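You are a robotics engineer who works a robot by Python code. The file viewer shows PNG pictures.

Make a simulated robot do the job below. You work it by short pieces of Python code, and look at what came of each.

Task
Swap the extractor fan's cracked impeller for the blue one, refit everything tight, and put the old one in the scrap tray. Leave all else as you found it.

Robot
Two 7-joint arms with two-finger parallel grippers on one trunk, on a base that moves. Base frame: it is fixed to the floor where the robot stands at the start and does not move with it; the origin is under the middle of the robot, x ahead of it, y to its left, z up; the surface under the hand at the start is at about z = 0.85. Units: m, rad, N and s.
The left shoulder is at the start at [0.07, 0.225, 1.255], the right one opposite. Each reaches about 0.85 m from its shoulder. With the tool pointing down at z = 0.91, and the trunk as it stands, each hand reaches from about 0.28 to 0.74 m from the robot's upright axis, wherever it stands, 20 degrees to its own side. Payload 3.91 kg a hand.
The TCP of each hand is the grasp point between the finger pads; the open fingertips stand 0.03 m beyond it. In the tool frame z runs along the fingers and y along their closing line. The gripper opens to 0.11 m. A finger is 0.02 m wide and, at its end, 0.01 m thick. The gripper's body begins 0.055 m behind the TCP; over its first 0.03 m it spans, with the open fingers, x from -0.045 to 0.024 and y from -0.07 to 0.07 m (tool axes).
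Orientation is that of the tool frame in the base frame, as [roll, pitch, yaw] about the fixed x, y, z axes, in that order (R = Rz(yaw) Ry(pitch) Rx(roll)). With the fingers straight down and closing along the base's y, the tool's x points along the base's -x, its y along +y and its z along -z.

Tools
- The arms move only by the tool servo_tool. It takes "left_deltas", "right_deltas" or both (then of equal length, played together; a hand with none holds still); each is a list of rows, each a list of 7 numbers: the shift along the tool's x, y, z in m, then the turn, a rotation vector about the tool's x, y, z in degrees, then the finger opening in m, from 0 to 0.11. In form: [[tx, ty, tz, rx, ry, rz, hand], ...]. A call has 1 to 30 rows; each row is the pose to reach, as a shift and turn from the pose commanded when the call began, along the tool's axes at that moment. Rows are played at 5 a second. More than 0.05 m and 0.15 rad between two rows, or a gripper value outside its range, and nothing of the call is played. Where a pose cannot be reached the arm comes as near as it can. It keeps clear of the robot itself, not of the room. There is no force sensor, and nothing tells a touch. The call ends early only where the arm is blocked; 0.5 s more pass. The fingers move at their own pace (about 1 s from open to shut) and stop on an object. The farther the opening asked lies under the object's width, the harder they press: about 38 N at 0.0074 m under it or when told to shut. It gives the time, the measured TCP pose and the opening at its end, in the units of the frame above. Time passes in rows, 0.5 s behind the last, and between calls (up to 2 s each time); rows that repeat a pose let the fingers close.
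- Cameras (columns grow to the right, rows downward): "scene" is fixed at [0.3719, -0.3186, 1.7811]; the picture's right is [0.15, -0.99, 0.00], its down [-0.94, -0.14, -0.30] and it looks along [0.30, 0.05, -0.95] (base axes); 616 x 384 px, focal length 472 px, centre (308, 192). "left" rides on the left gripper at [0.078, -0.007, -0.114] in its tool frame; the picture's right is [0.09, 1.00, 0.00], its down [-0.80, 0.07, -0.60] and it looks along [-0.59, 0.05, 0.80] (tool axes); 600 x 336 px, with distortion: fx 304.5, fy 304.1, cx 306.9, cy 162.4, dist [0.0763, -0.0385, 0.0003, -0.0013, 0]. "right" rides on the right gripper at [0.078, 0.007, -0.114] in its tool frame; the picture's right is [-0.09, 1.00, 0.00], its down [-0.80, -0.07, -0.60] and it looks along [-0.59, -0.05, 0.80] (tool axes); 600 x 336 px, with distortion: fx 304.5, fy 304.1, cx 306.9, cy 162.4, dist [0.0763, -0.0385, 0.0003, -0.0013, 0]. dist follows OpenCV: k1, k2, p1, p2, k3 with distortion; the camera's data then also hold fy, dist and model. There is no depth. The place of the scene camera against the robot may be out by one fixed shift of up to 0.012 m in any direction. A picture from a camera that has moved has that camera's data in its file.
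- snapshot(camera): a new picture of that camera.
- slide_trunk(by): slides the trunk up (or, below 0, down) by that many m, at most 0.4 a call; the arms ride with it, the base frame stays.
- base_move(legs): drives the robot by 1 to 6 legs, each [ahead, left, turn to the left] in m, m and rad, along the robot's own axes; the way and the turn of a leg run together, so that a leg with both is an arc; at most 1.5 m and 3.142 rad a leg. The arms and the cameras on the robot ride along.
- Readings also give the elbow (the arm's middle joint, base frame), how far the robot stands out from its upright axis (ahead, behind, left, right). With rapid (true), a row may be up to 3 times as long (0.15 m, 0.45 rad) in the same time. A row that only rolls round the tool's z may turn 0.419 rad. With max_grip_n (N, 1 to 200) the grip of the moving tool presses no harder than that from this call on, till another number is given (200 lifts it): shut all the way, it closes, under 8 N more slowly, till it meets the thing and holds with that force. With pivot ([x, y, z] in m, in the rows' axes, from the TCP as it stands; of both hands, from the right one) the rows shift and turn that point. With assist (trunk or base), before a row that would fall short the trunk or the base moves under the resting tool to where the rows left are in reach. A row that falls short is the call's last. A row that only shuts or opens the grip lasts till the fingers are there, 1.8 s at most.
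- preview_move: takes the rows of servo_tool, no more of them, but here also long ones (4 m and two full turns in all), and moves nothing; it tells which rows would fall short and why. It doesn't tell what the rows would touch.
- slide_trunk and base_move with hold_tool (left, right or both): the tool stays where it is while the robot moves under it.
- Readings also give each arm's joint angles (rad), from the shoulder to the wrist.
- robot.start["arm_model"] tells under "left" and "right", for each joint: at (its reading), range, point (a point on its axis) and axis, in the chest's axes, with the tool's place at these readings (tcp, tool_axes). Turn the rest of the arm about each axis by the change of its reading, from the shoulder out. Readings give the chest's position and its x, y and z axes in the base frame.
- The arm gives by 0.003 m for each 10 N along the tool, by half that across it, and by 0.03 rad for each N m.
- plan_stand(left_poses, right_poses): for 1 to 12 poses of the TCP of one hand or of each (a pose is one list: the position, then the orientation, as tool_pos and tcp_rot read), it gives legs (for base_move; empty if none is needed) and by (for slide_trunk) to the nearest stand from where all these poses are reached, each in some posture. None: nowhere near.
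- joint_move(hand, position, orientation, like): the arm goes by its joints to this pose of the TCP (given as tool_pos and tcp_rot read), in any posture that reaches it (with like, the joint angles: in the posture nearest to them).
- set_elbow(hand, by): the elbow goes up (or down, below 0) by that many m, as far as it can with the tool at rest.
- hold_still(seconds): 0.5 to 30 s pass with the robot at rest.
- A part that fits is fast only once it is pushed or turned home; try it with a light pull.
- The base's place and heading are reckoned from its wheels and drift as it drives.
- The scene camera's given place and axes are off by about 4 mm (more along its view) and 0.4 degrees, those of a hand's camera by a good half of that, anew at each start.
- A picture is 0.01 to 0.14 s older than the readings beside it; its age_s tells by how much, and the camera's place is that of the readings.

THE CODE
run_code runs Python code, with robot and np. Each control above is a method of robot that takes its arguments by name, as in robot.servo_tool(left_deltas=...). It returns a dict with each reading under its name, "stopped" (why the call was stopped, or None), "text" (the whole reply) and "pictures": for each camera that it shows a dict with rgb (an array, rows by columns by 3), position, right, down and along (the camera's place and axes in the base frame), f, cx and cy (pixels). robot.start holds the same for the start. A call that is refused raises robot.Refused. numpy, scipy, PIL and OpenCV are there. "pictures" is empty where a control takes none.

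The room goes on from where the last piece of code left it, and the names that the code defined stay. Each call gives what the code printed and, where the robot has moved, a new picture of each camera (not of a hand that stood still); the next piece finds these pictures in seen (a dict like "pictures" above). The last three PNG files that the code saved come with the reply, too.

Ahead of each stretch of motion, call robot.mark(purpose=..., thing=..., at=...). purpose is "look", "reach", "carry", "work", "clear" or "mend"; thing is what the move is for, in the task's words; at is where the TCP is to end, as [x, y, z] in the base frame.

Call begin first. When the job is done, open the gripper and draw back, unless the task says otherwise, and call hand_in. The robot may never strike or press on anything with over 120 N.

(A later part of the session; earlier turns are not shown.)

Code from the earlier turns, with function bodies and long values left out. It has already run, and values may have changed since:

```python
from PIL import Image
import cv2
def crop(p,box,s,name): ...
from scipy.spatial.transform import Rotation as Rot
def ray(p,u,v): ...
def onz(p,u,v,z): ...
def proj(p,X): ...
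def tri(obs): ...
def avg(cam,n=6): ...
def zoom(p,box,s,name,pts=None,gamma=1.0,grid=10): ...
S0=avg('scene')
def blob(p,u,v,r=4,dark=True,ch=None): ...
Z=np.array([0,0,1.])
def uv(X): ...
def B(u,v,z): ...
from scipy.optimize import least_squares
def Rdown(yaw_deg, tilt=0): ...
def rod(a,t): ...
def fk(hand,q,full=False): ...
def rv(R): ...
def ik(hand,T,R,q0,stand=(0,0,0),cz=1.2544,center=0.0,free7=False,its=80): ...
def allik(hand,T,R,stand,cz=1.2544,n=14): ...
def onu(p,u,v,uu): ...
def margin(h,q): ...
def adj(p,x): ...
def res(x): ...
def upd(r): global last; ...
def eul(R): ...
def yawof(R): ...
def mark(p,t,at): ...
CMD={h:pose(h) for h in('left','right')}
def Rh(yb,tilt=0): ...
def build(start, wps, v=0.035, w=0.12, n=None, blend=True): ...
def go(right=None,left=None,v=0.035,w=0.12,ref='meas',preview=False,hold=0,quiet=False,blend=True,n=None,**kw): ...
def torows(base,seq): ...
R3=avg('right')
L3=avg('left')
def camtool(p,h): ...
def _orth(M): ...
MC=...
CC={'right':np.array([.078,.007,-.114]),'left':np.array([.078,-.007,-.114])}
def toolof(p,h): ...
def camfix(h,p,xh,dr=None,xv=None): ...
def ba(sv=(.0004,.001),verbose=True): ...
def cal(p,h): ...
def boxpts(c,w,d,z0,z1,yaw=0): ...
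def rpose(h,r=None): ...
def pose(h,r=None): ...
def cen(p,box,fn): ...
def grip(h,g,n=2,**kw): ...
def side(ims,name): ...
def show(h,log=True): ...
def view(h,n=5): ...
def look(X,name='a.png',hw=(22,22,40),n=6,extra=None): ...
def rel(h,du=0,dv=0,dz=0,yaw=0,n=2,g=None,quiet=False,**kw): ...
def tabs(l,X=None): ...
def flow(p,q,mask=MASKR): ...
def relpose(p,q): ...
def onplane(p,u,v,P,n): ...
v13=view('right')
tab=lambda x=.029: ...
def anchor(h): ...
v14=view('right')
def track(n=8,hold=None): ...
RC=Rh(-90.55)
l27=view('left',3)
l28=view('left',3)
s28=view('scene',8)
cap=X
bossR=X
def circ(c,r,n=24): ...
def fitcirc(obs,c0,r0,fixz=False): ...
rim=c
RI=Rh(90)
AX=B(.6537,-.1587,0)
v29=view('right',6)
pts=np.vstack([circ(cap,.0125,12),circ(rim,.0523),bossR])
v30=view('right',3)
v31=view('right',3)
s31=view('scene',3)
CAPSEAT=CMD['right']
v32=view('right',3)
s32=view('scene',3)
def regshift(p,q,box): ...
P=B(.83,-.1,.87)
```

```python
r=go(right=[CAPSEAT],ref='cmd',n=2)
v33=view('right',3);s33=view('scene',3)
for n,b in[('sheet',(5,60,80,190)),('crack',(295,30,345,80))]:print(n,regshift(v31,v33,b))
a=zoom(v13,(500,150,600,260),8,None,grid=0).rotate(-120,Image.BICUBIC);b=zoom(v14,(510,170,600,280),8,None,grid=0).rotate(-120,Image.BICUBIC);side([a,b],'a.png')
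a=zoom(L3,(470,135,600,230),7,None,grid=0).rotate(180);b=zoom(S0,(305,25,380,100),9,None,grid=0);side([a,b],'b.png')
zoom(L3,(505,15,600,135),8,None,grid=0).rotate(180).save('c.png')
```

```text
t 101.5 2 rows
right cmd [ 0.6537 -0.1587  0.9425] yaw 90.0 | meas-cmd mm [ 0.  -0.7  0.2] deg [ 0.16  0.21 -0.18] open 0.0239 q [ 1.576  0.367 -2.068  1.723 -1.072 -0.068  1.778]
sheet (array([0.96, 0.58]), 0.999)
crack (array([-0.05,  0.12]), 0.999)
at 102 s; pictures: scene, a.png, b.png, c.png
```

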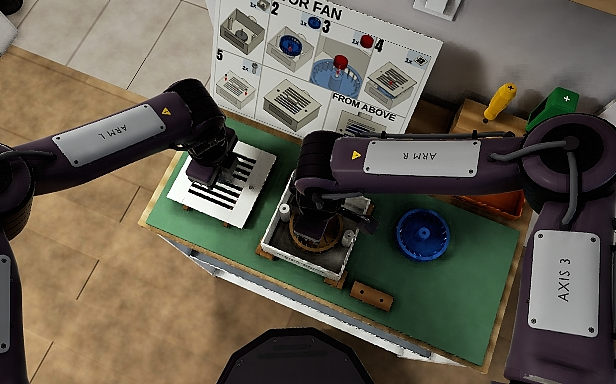

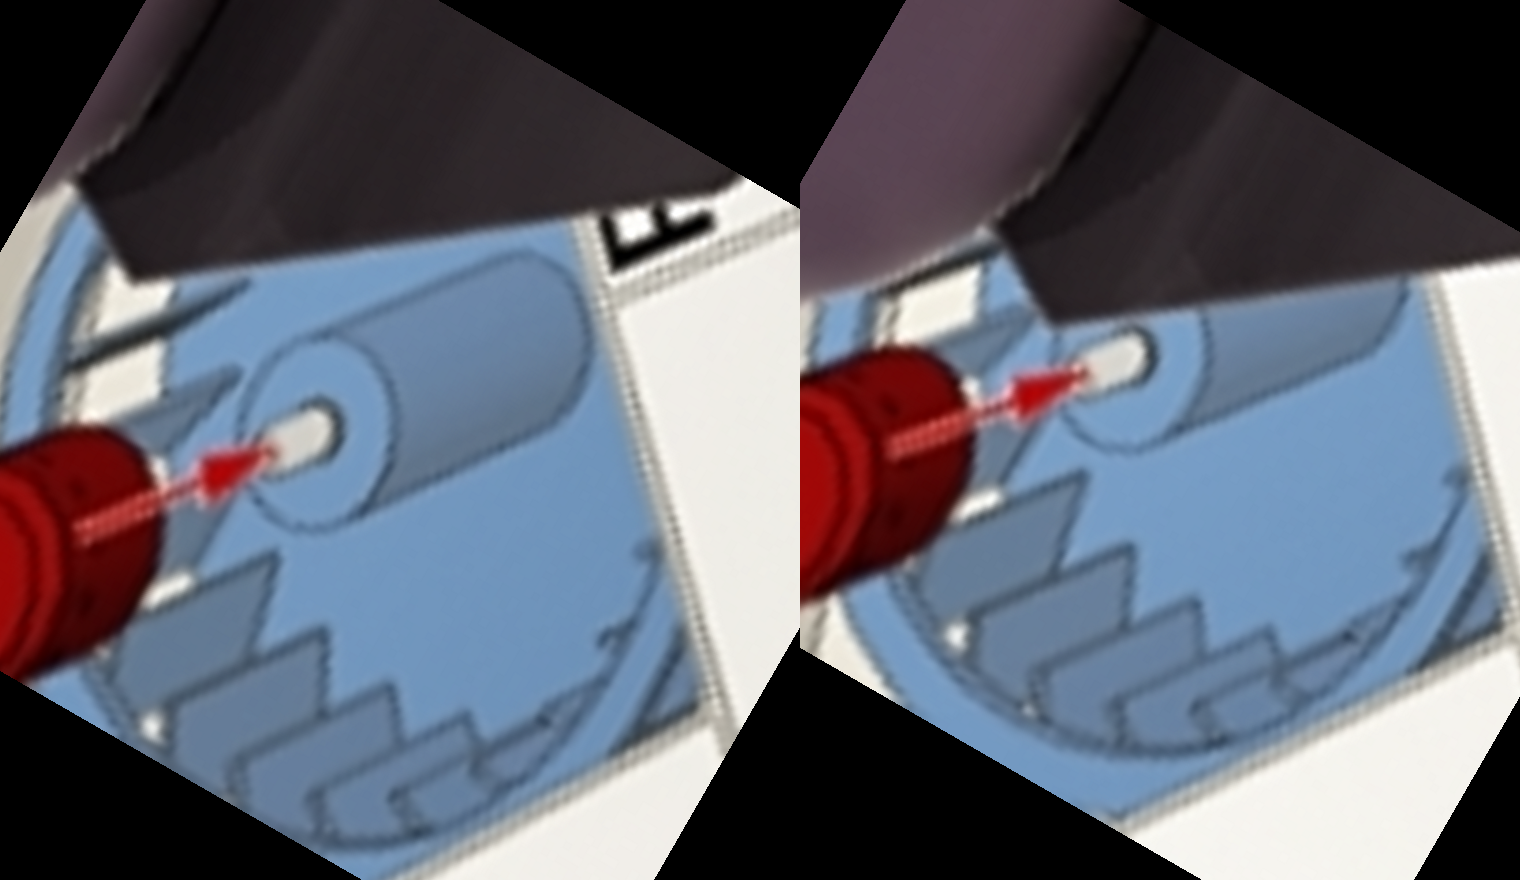

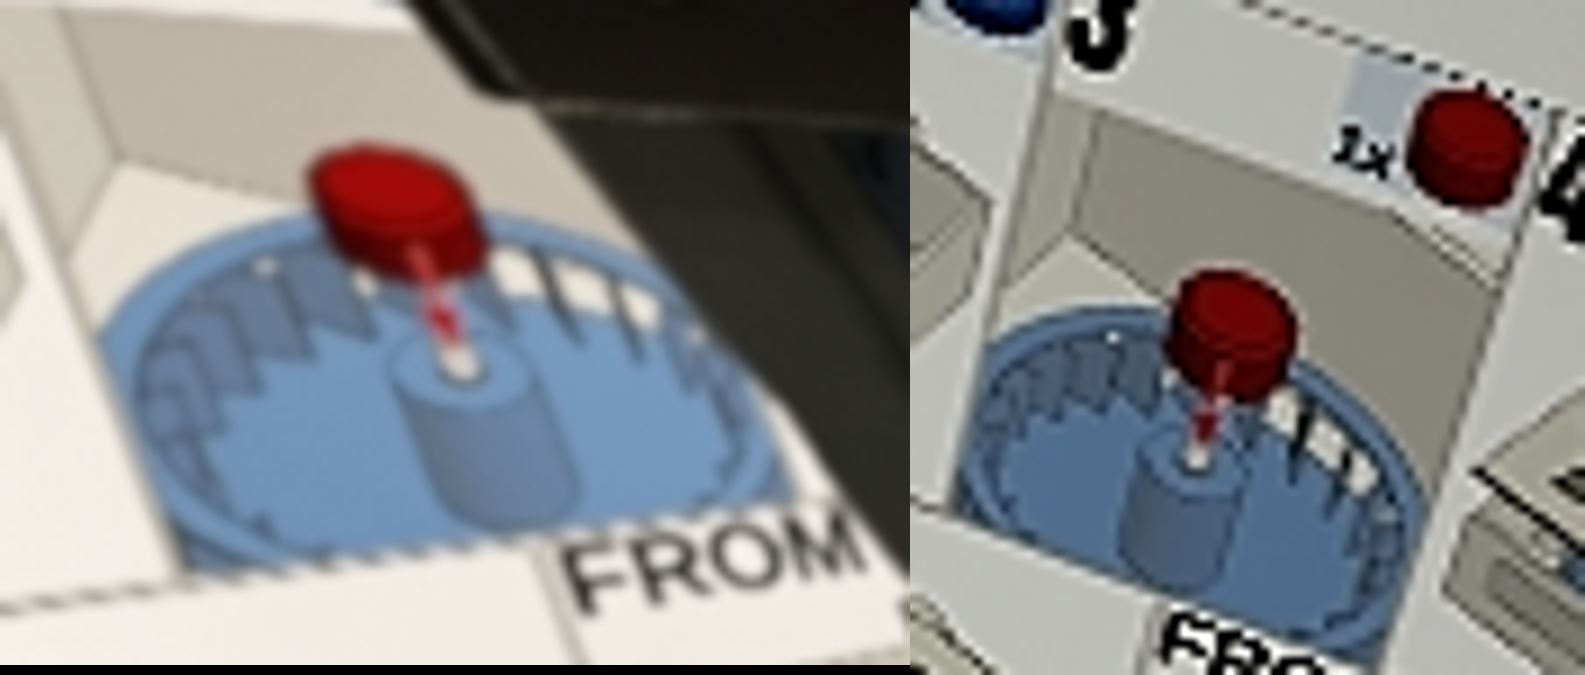

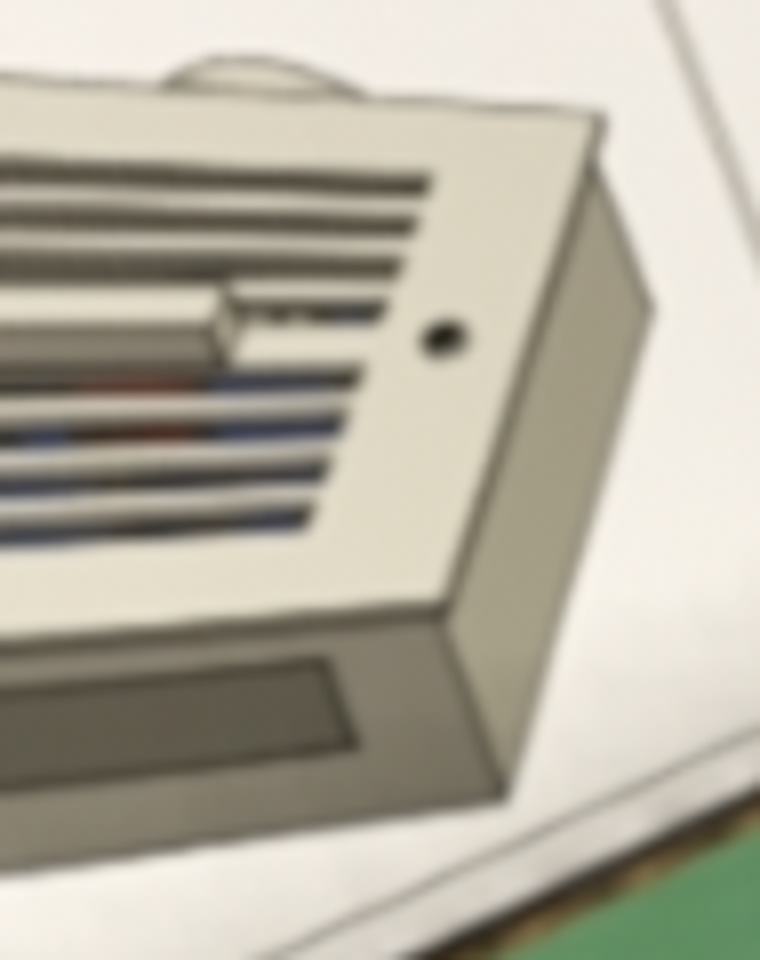

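```python
mark('work','red cap',CAPSEAT[0])
r=rel('right',yaw=12,n=3)
v34=view('right',4);s34=view('scene',4)
side([zoom(v,(200,10,420,200),3.6,None,gamma=.7) for v in(v33,v34)],'a.png')
for n,b in[('front wall',(275,250,325,274)),('boss R',(342,228,354,247)),('boss L',(277,202,290,220)),('duct',(320,168,345,178)),('FL corner',(258,236,272,248))]:print(n,regshift(s33,s34,b),regshift(s31,s33,b))
```

```text
t 102.5 3 rows
right cmd [ 0.6537 -0.1587  0.9425] yaw 102.0 | meas-cmd mm [0.3 0.2 0.9] deg [ 0.3   0.14 -0.39] open 0.0239 q [ 1.595  0.349 -2.108  1.721 -1.035 -0.056  1.585]
front wall (array([0.09, 0.08]), 0.994) (array([ 0.41, -0.01]), 0.985)
boss R (array([-0.05,  0.05]), 0.968) (array([ 0.18, -0.18]), 0.933)
boss L (array([-0.01,  0.07]), 0.981) (array([0.38, 0.02]), 0.966)
duct (array([-1.27,  0.64]), 0.997) (array([ 0.61, -0.39]), 0.996)
FL corner (array([0.01, 0.01]), 0.996) (array([ 0.33, -0.18]), 0.987)
at 102 s; pictures: scene, right, a.png
```

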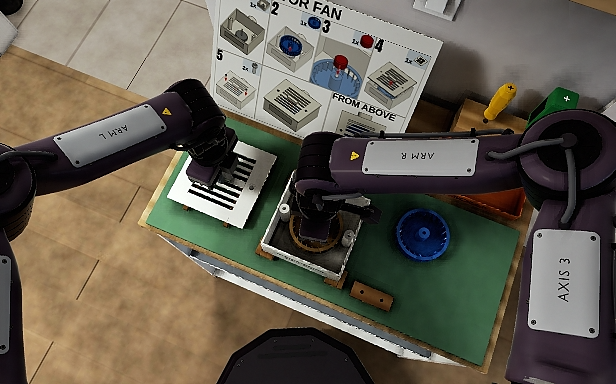

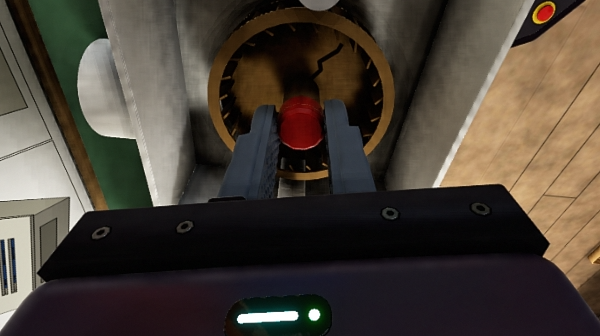

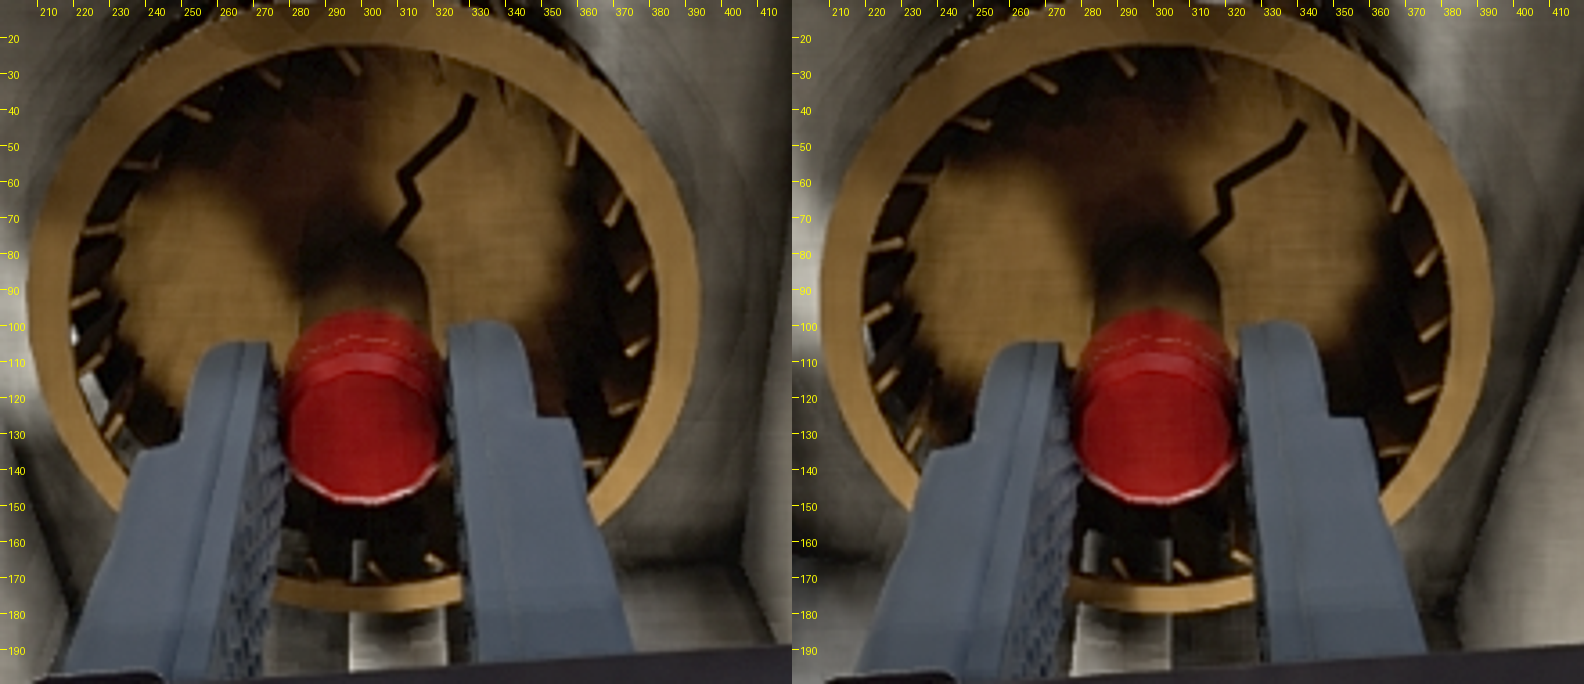

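```python
from scipy.ndimage import map_coordinates,gaussian_filter
def toolcam(h='right'):
    p=dict(R3 if h=='right' else L3);p['position']=CC[h].copy();p['right'],p['down'],p['along']=MC[h].T;return cal(p,h)
TC=toolcam()
def circT(c,r,t): return np.asarray(c)+r*np.stack([np.cos(t),np.sin(t),0*t],1)
def edgefit(p,c,r,ts,fn,sign=1,span=.0025,fixr=False,fixz=False,cam=None,its=3):
    # circle in the plane z=const of cam's frame; sign=+1: fn falls going outward
    cam=cam or TC;im=gaussian_filter(fn(p['rgb'].astype(float)),.6);x=np.r_[c,r].astype(float)
    for it in range(its):
        ds=np.linspace(-span,span,41);P=np.array([proj(cam,circT(x[:3],x[3]+d,ts)) for d in ds])
        val=map_coordinates(im,[P[...,1],P[...,0]],order=3,mode='nearest');g=-sign*np.gradient(val,axis=0);E=[]
        for j in range(len(ts)):
            k=g[3:-3,j].argmax()+3;w=np.clip(g[:,j]-.5*g[k,j],0,None);w[np.abs(np.arange(41)-k)>8]=0
            if w.sum()>0 and 1<P[k,j,1]<334: E.append((P[:,j]*w[:,None]).sum(0)/w.sum())
        E=np.array(E);rays=[ray(cam,*e) for e in E];O=rays[0][0];D=np.array([d for o,d in rays])
        def f(y):
            Q=O+D*((y[2]-O[2])/D[:,2])[:,None];return np.r_[np.linalg.norm(Q[:,:2]-y[:2],axis=1)-y[3],(y[3]-r)*(30 if fixr else 0),(y[2]-c[2])*(30 if fixz else 0)]*1000
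        s=least_squares(f,x,x_scale=.001,loss='cauchy',f_scale=.15);x=s.x
    return x,np.median(np.abs(s.fun)),E
tsr=np.radians(np.r_[np.arange(-115,116,4),np.arange(168,193,4)])
brown=lambda a:a[...,0]-a[...,2]
red=lambda a:a[...,0]-a[...,1]
for v in(v31,v32,v33,v34):
    x,e,E=edgefit(v,[0,0,.0405],.0455,tsr,brown,sign=-1,fixr=True);print('rim in',x*1000,e)
x,e,E=edgefit(v34,[0,0,.0335],.0125,np.radians(np.arange(-50,51,5)),red,fixr=True,fixz=True);print('cap bottom',x*1000,e)
x,e,E2=edgefit(v34,[0,0,.0215],.0125,np.radians(np.arange(130,231,5)),lambda a:a[...,0],fixr=True,fixz=True);print('cap top',x*1000,e)
x,e,E3=edgefit(v34,[0,0,.0405],.0455,tsr,brown,sign=-1,fixr=True)
zoom(v34,(200,10,420,200),5,'a.png',np.vstack([E,E2,E3]),.7)
```

```text
rim in [-0.7547 -0.1129 41.9344 45.5   ] 0.07537695117296184
rim in [-0.7567 -0.1182 41.8545 45.5   ] 0.08244709704174902
rim in [-0.7675 -0.1169 41.8339 45.5   ] 0.07576279606594238
rim in [-0.7655 -0.0473 42.0403 45.5   ] 0.07746427220085145
cap bottom [-1.0515 -0.0448 33.5    12.4999] 0.04888144582186789
cap top [-1.5494 -0.1142 21.5    12.5   ] 0.0621178879054423
at 102 s; pictures: a.png
```

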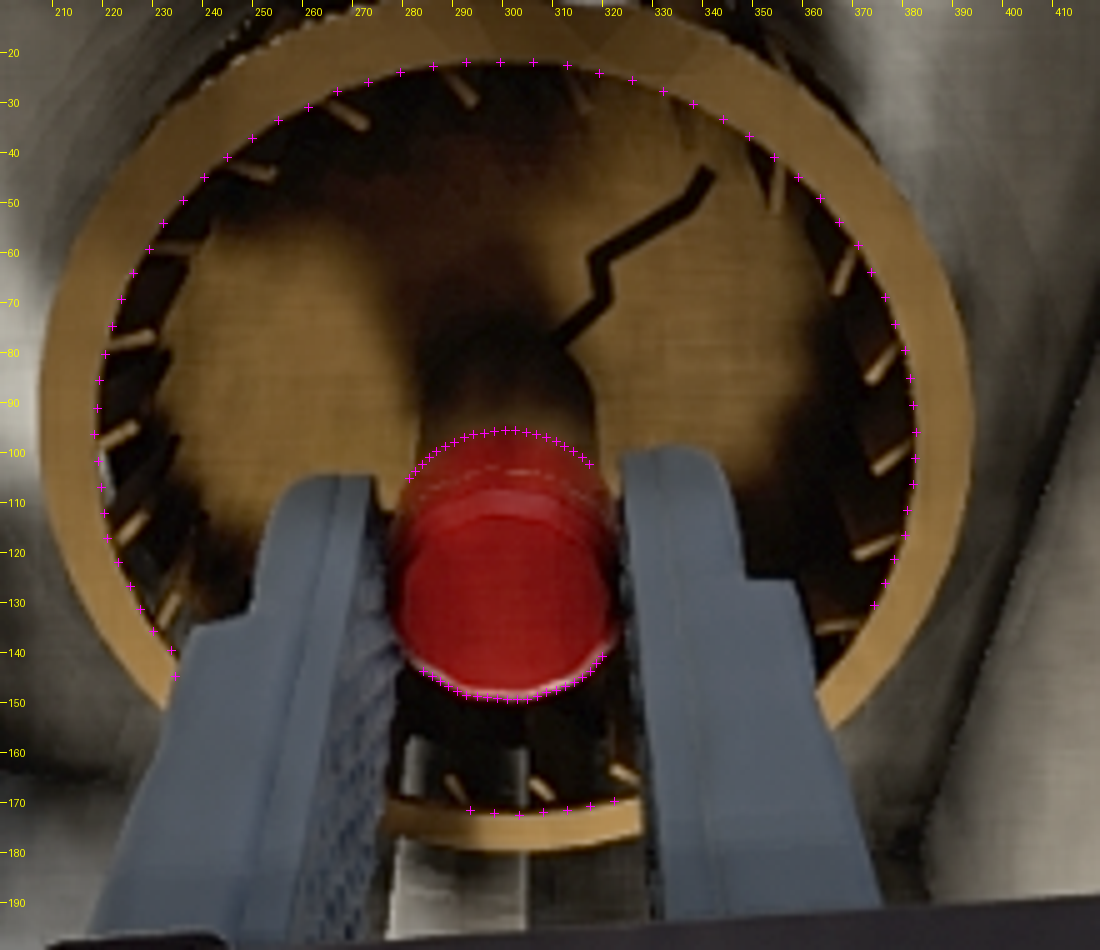

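```python
def rimz(v,z0=.042,fn=brown):
    x,e,E=edgefit(v,[-.0007,0,z0],.0455,tsr,fn,sign=-1,fixr=True,span=.003);print('rim',np.round(x[:3]*1000,2),round(e,3));return x
T,R=CMD['right']
r=go(right=[(T,Rh(222))],ref='cmd',w=.3)
v35=view('right',4);s35=view('scene',4);rimz(v35)
zoom(v35,(200,10,420,200),4,'a.png',None,.7)
```

```text
t 104.7 9 rows
right cmd [ 0.6537 -0.1587  0.9425] yaw -138.0 | meas-cmd mm [1.  0.4 0.4] deg [ 0.35 -0.19 -0.14] open 0.0239 q [ 1.7    0.272 -2.258  1.737 -0.902  0.016 -0.436]
rim [-0.83  0.03 41.8 ] 0.056
at 105 s; pictures: scene, right, a.png
```

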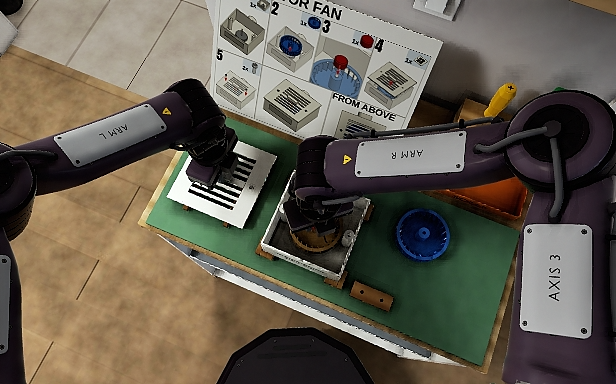

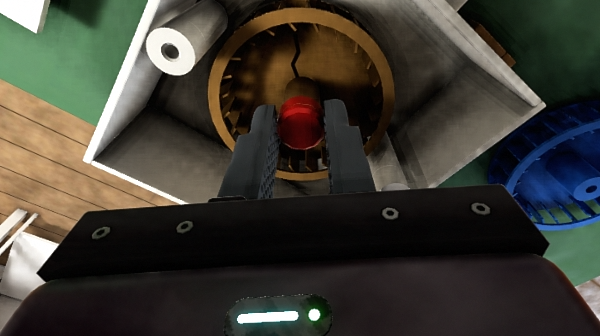

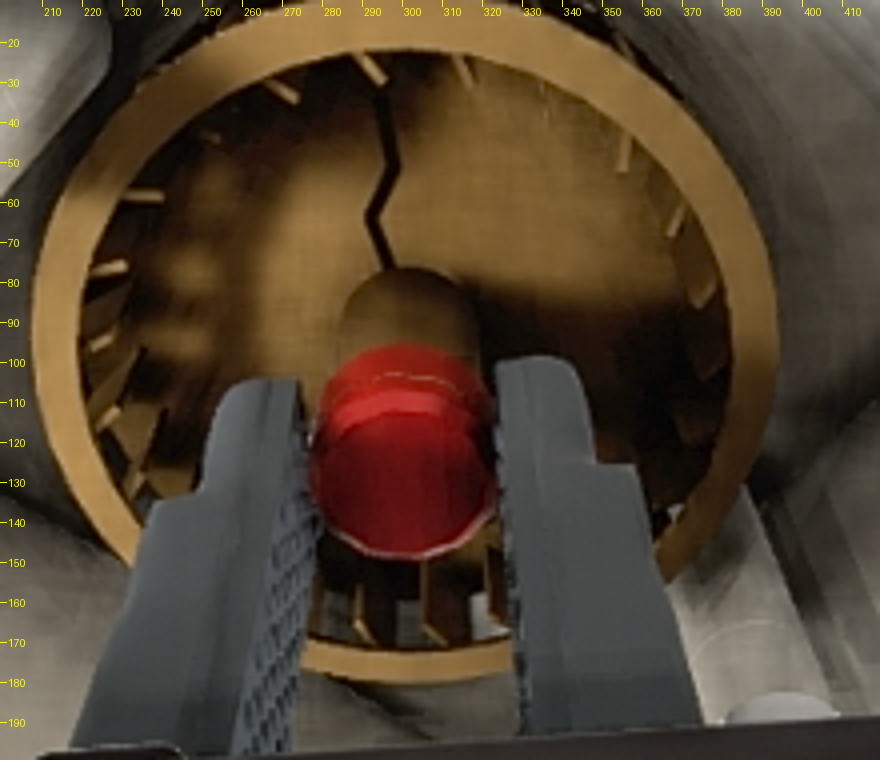

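```python
T,R=CMD['right']
mark('work','red cap',T+.005*Z)
r=go(right=[(T+.005*Z,Rh(210)),(T+.005*Z,Rh(90))],ref='cmd',w=.14)
v36=view('right',4);s36=view('scene',4);rimz(v36)
for n,b in[('sheet',(5,60,80,190)),('duct',(85,75,150,170))]:print(n,regshift(v31,v36,b))
zoom(v36,(200,10,420,200),4,'a.png',None,.7)
```

```text
t 108.8 19 rows
right cmd [ 0.6537 -0.1587  0.9475] yaw 90.0 | meas-cmd mm [-0.4 -0.4 -2.2] deg [-0.01 -0.    0.31] open 0.0239 q [ 1.417  0.415 -1.883  1.682 -1.21  -0.185  1.688]
rim [-0.82  0.02 41.5 ] 0.063
sheet (array([ 0.46, -5.19]), 0.993)
duct (array([-1.3 , -4.48]), 0.98)
at 109 s; pictures: scene, right, a.png
```

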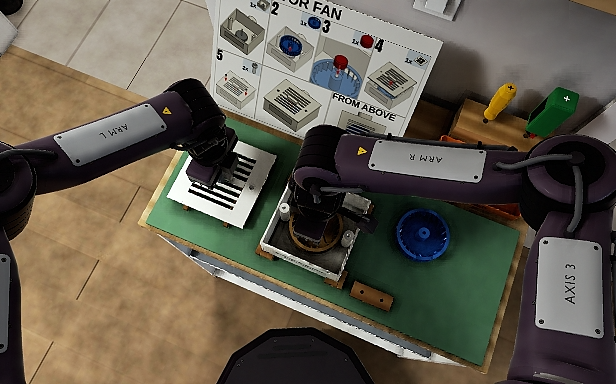

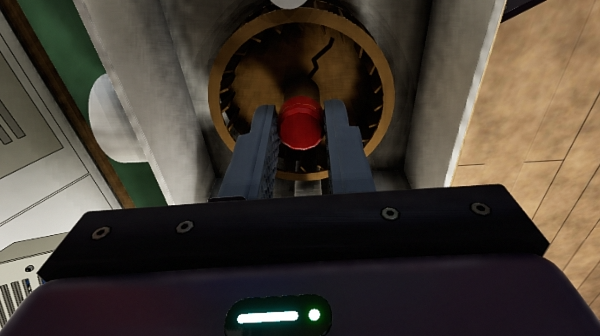

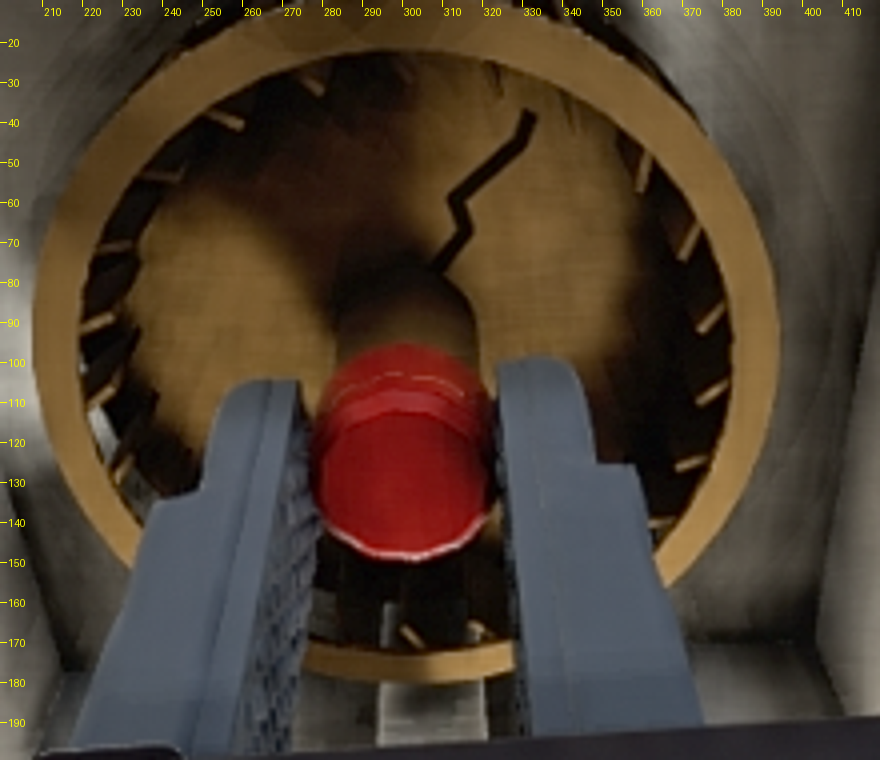

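```python
r=go(right=[CAPSEAT],ref='cmd',n=2)
v37=view('right',6);s37=view('scene',4)
def rotonly(p,q,mask):
    f,f2=flow(p,q,mask);A=np.array([ray(TC,*x)[1] for x in f]);Bq=np.array([ray(TC,*x)[1] for x in f2])
    s=least_squares(lambda x:(Rot.from_rotvec(x).apply(Bq)-A).ravel()*300,np.zeros(3),loss='cauchy',f_scale=.3);return np.degrees(s.x),len(f),np.median(np.abs(s.fun))
tso=np.radians(np.r_[np.arange(-112,-45,4),np.arange(48,113,4),np.arange(168,193,4)])
for n,v in(('31',v31),('32',v32),('33',v33),('34',v34),('35',v35),('36',v36),('37',v37)):
    xi,e,E=edgefit(v,[-.0007,0,.042],.0455,tsr,brown,sign=-1,fixr=True,span=.002)
    xo,e,E=edgefit(v,[-.0007,0,.042],.0520,tso,brown,sign=1,fixr=True,span=.002)
    xb,e,E=edgefit(v,[-.001,0,.0335],.0125,np.radians(np.arange(-50,51,5)),red,fixr=True,fixz=True,span=.0015)
    xt,e,E=edgefit(v,[-.001,0,.0215],.0125,np.radians(np.arange(130,231,5)),lambda a:a[...,0],fixr=True,fixz=True,span=.0015)
    print(n,'in',np.round(xi[:3]*1000,2),'inv %.2f'%((xi[0]+.505*xi[2])*1000),'out',np.round(xo[:3]*1000,2),'inv %.2f'%((xo[0]+.505*xo[2])*1000),'cap',np.round(xb[:2]*1000,2),np.round(xt[:2]*1000,2))
m=np.zeros((336,600),np.uint8);m[5:170,500:595]=255
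print(rotonly(v31,v36,m),rotonly(v31,v37,m))
for n,b in[('front wall',(275,250,325,274)),('boss R',(342,228,354,247)),('boss L',(277,202,290,220)),('FL corner',(258,236,272,248))]:print(n,regshift(s31,s37,b))
```

```text
t 109.4 2 rows
right cmd [ 0.6537 -0.1587  0.9425] yaw 90.0 | meas-cmd mm [-0.7  0.7 -0.3] deg [-0.03 -0.07  0.06] open 0.0239 q [ 1.412  0.414 -1.885  1.676 -1.208 -0.188  1.688]
31 in [-0.76 -0.12 41.94] inv 20.42 out [-1.39 -0.19 43.07] inv 20.36 cap [-1.    0.04] [-1.56 -0.1 ]
32 in [-0.75 -0.12 41.85] inv 20.38 out [-1.36 -0.19 43.04] inv 20.37 cap [-1.02 -0.02] [-1.56 -0.1 ]
33 in [-0.77 -0.12 41.81] inv 20.35 out [-1.41 -0.18 43.04] inv 20.33 cap [-1.01  0.  ] [-1.56 -0.1 ]
34 in [-0.77 -0.05 42.07] inv 20.48 out [-1.32 -0.14 42.99] inv 20.40 cap [-1.02 -0.05] [-1.55 -0.12]
35 in [-0.83  0.02 41.83] inv 20.29 out [-1.61 -0.06 43.03] inv 20.12 cap [-0.98  0.07] [-1.56 -0.09]
36 in [-0.83  0.02 41.53] inv 20.14 out [-1.73 -0.01 42.86] inv 19.92 cap [-1.01  0.01] [-1.56 -0.12]
37 in [-0.79 -0.02 41.69] inv 20.26 out [-1.53 -0.02 42.92] inv 20.14 cap [-0.98  0.04] [-1.55 -0.1 ]
(array([ 0.0153,  0.3636, -0.6749]), 4, np.float64(0.06675474407373816)) (array([ 0.0853,  0.4721, -0.0737]), 4, np.float64(0.08476279318241076))
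front wall (array([-0.11,  0.09]), 0.98)
boss R (array([-0.34,  0.51]), 0.94)
boss L (array([ 0.21, -0.2 ]), 0.977)
FL corner (array([-0.37, -0.61]), 0.987)
at 109 s; pictures: scene
```

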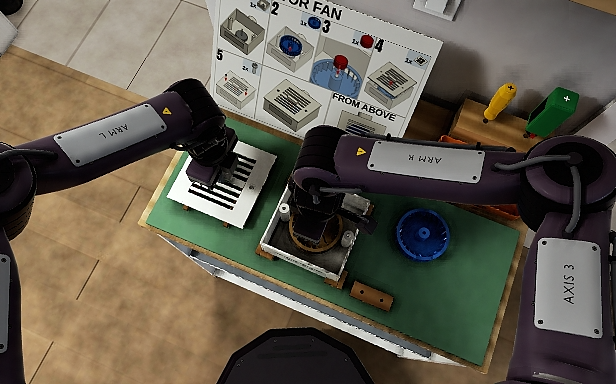

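```python
mark('carry','grille onto the rails',CMD['left'][0]-.016*Z)
r=rel('left',0,0,-8,n=3)
l38=view('left',3)
P=B(.62,.0124,.862)
for n,b in[('cover',(200,10,420,60)),('sheet',(545,60,598,190)),('bench edge',(10,60,110,180))]:print(n,regshift(l27,l28,b),regshift(l28,l38,b))
P=onz(l28,570,120,.87);print(uv(P),proj(l28,P+.008*Z)-proj(l28,P));P=onz(l28,60,110,.853);print(proj(l28,P+.008*Z)-proj(l28,P))
```

```text
t 110.2 3 rows
left cmd [0.68   0.0595 0.9032] yaw -90.5 | meas-cmd mm [ 0.9 -0.4 10.3] deg [ 0.09 -0.   -0.09] open 0.0111 q [ 1.496  0.255 -2.14   1.176 -0.995  0.143  0.538]
cover (array([0.26, 0.11]), 0.99) (array([0.11, 0.08]), 0.999)
sheet None (array([-1.58,  1.67]), 0.998)
bench edge None (array([-0.71,  0.19]), 0.999)
[0.8268 0.062  0.87  ] [10.1174  7.1863]
[-8.8391  6.1955]
at 110 s; pictures: scene
```

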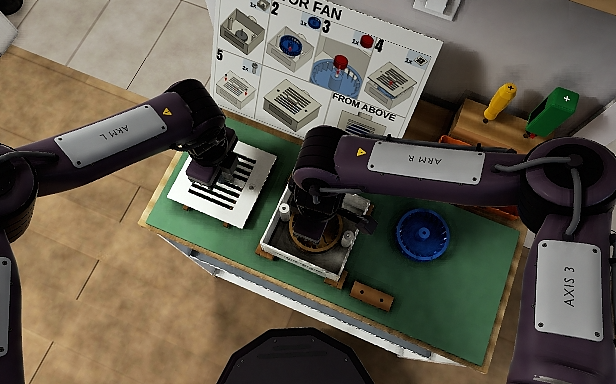

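```python
r=rel('left',0,0,10.5,n=2)
l39=view('left',3);s39=view('scene',6)
for n,b in[('cover',(200,10,420,60)),('sheet',(545,60,598,190)),('bench edge',(10,60,110,180))]:print(n,regshift(l28,l39,b))
zoom(s39,(160,130,290,240),9,'a.png',None,.7)
```

```text
t 111.6 2 rows
left cmd [0.68   0.0595 0.9137] yaw -90.5 | meas-cmd mm [ 0.6 -1.3  0.8] deg [ 0.03  0.18 -0.06] open 0.0111 q [ 1.501  0.264 -2.135  1.197 -1.002  0.134  0.546]
cover (array([0.11, 0.05]), 0.999)
sheet (array([-0.44,  0.73]), 0.998)
bench edge (array([ 1.54, -1.22]), 0.996)
at 112 s; pictures: scene, a.png
```

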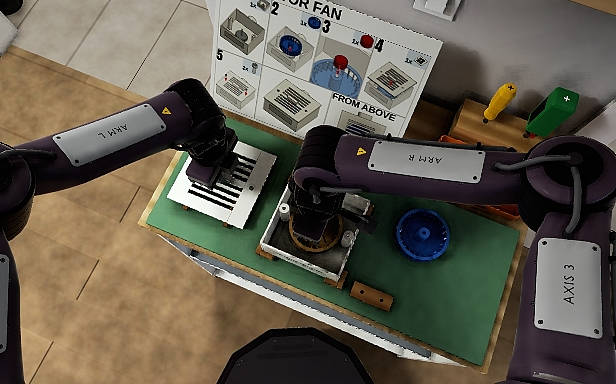

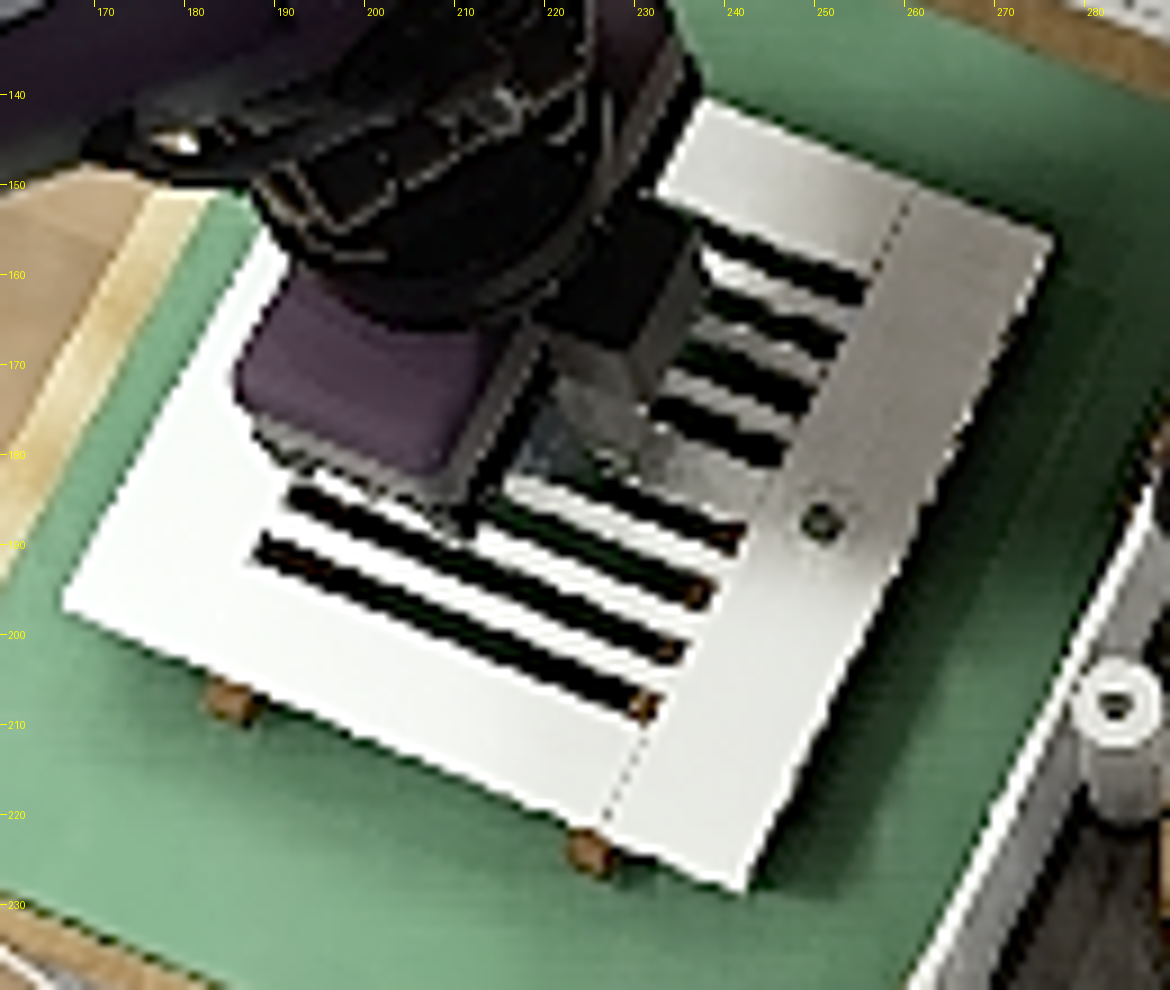

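```python
CRAIL=CMD['left']
mark('clear','grille',CRAIL[0]+.04*Z)
r=grip('left',.028,n=1)
l40=view('left',3);print(regshift(l39,l40,(200,10,420,60)))
RP=Rh(-90,45);Pb=B(.6545,-.0935,.9284);TP=Pb-RP@np.array([.0095,0,.0297])
print(uv(TP))
way=[(CRAIL[0]+.045*Z,RC,.028),(B(.665,0.0,.985),Rh(-90,22),.012),(TP+.010*Z,RP,.002)]
go(left=way,ref='cmd',preview=True)
mark('reach','fan housing',TP)
r=go(left=way,ref='cmd')
l41=view('left',4);v41=view('right',4);s41=view('scene',4)
ed=l41['T']+l41['R']@np.array([.0095,0,.0297]);print(uv(ed))
side([zoom(l41,(240,40,390,170),5,None,proj(l41,np.vstack([ed,Pb])),.9),zoom(s41,(255,175,320,240),10,None,proj(s41,np.vstack([ed,Pb])),.7)],'a.png')
```

```text
t 112.8 opening 0.0281
(array([-0.03, -1.34]), 0.993)
[ 0.6545 -0.0792  0.9561]
10 rows; every row is in reach
t 115.4 10 rows
left cmd [ 0.6545 -0.0792  0.9661] yaw -90.0 | meas-cmd mm [ 1.  -2.2  0.3] deg [ 0.03 -0.12  0.02] open 0.0 q [ 1.335  0.494 -1.841  1.391 -0.775  0.555  0.543]
[ 0.6556 -0.0957  0.9387]
at 115 s; pictures: scene, left, a.png
```

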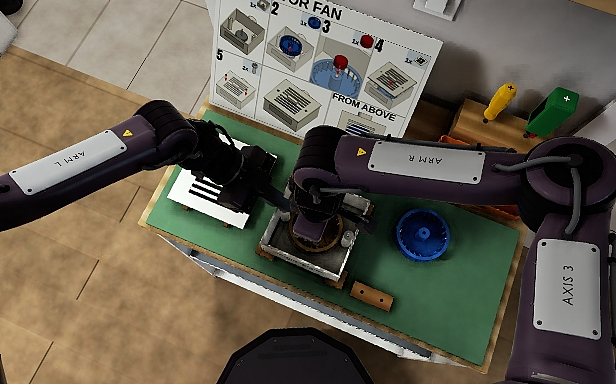

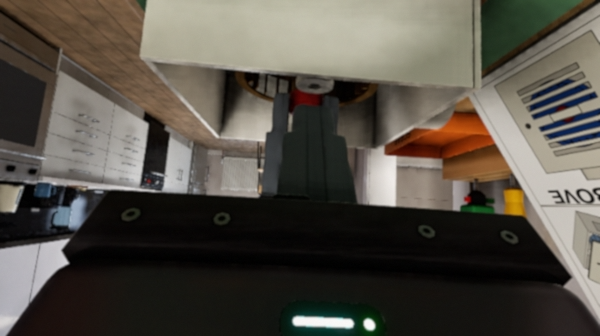

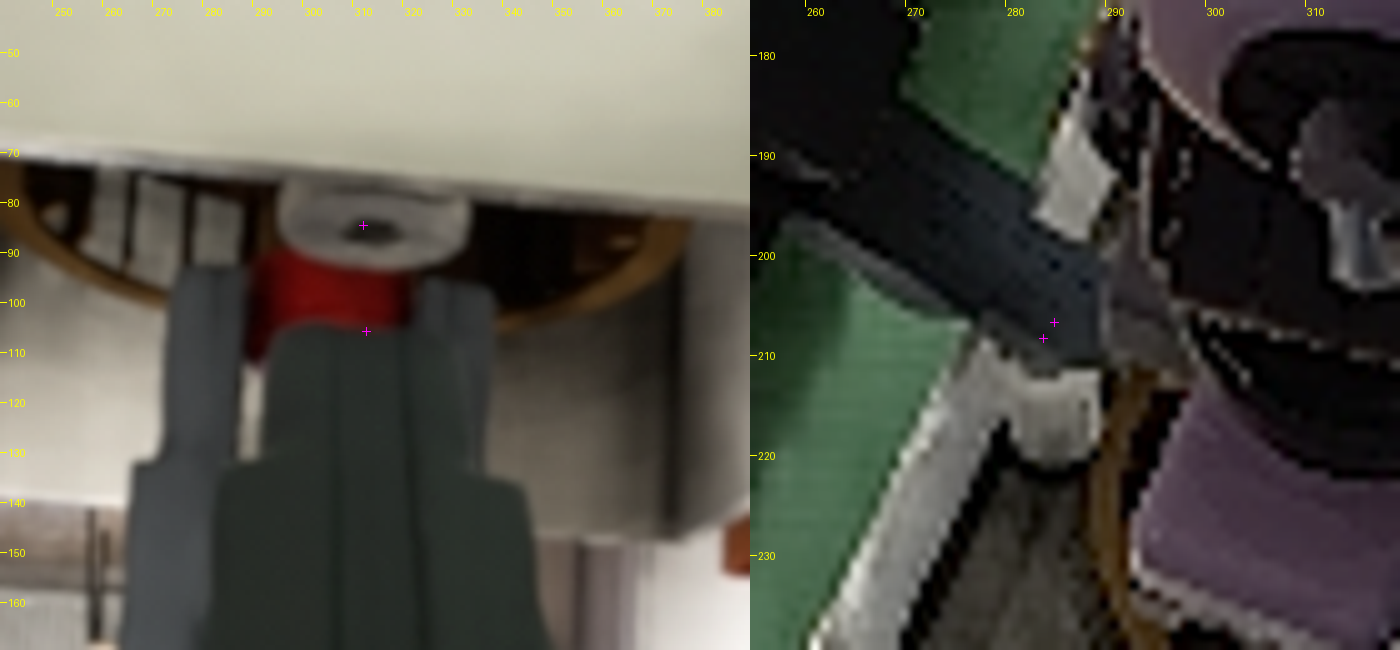

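```python
mark('work','fan housing',CMD['left'][0]-.0135*Z)
r=rel('left',-0.5,0,-13.5,n=3)
l42=view('left',3)
mark('work','red cap',CAPSEAT[0]+.012*Z)
r=rel('right',0,0,12,n=4);show('left')
l43=view('left',3);v43=view('right',4);s43=view('scene',3)
side([zoom(l,(130,0,500,170),2.1,None,gamma=.9,grid=20) for l in(l42,l43)],'a.png')
zoom(v43,(200,10,420,200),4,'b.png',None,.7)
```

```text
t 116.2 3 rows
left cmd [ 0.654  -0.0792  0.9526] yaw -90.0 | meas-cmd mm [ 0.4 -0.9  5.2] deg [-0.16 -0.32 -0.08] open 0.0 q [ 1.318  0.482 -1.848  1.361 -0.764  0.562  0.524]
t 117.3 4 rows
right cmd [ 0.6537 -0.1587  0.9545] yaw 90.0 | meas-cmd mm [ 0.9  2.2 -9.3] deg [-0.11 -0.03  0.08] open 0.0239 q [ 1.438  0.417 -1.89   1.695 -1.213 -0.171  1.703]
left cmd [ 0.654  -0.0792  0.9526] yaw -90.0 | meas-cmd mm [0.6 1.  6. ] deg [-0.37 -0.1   0.01] open 0.0 q [ 1.321  0.485 -1.847  1.367 -0.768  0.564  0.525]
at 117 s; pictures: scene, right, left, a.png, b.png
```

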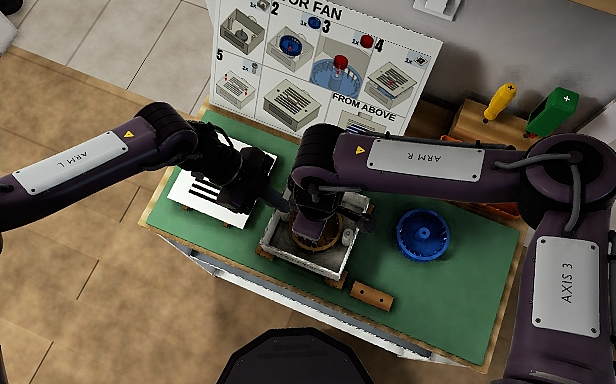

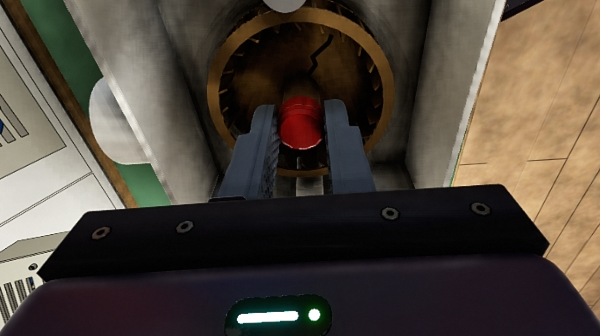

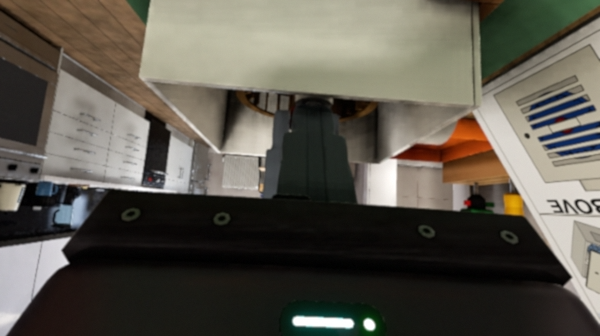

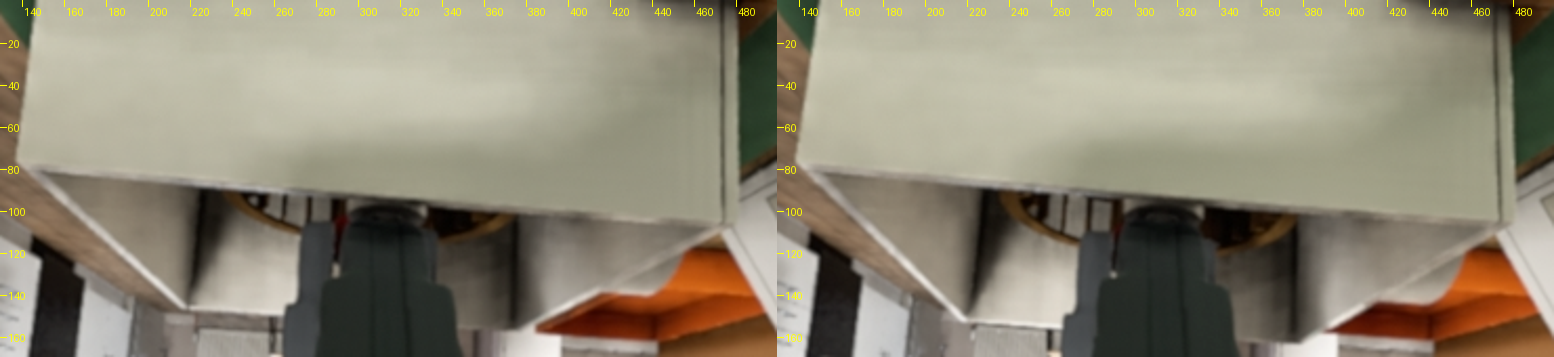

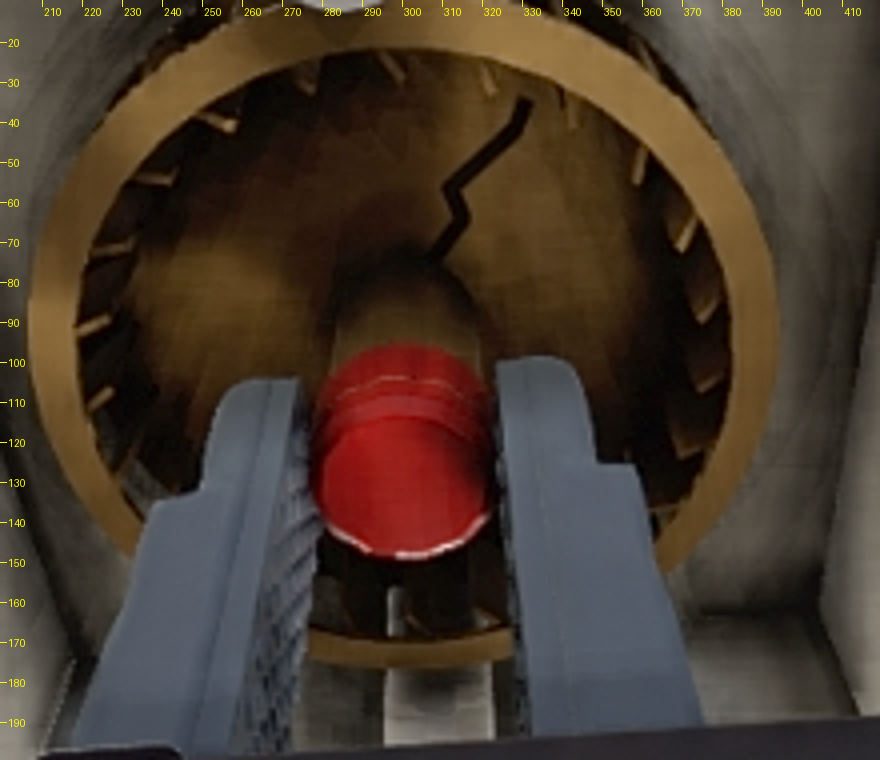

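```python
r=go(right=[CAPSEAT],ref='cmd',n=3);show('left')
v44=view('right',8);l44=view('left',3);s44=view('scene',4)
def enh(v,box=(272,88,330,155),s=6.5):
    a=v['rgb'][box[1]:box[3],box[0]:box[2],0].astype(float);a=cv2.resize(a,None,fx=s,fy=s,interpolation=cv2.INTER_CUBIC);a=a/np.median(a[150:300,100:250])
    return Image.fromarray(np.clip((a-.4)*230,0,255).astype(np.uint8)).convert('RGB')
side([enh(v) for v in(v30,v31,v33,v34)],'a.png');side([enh(v) for v in(v35,v36,v43,v44)],'b.png')
zoom(l41,(270,70,345,125),14,'c.png',gamma=.6)
```

```text
t 118.2 3 rows
right cmd [ 0.6537 -0.1587  0.9425] yaw 90.0 | meas-cmd mm [ 0.8 -0.8 -1.1] deg [ 0.15 -0.1  -0.03] open 0.0239 q [ 1.428  0.417 -1.892  1.684 -1.203 -0.178  1.695]
left cmd [ 0.654  -0.0792  0.9526] yaw -90.0 | meas-cmd mm [ 0.5 -2.5  4.7] deg [-0.15 -0.2  -0.12] open 0.0 q [ 1.318  0.48  -1.848  1.36  -0.764  0.564  0.524]
at 118 s; pictures: scene, right, a.png, b.png, c.png
```

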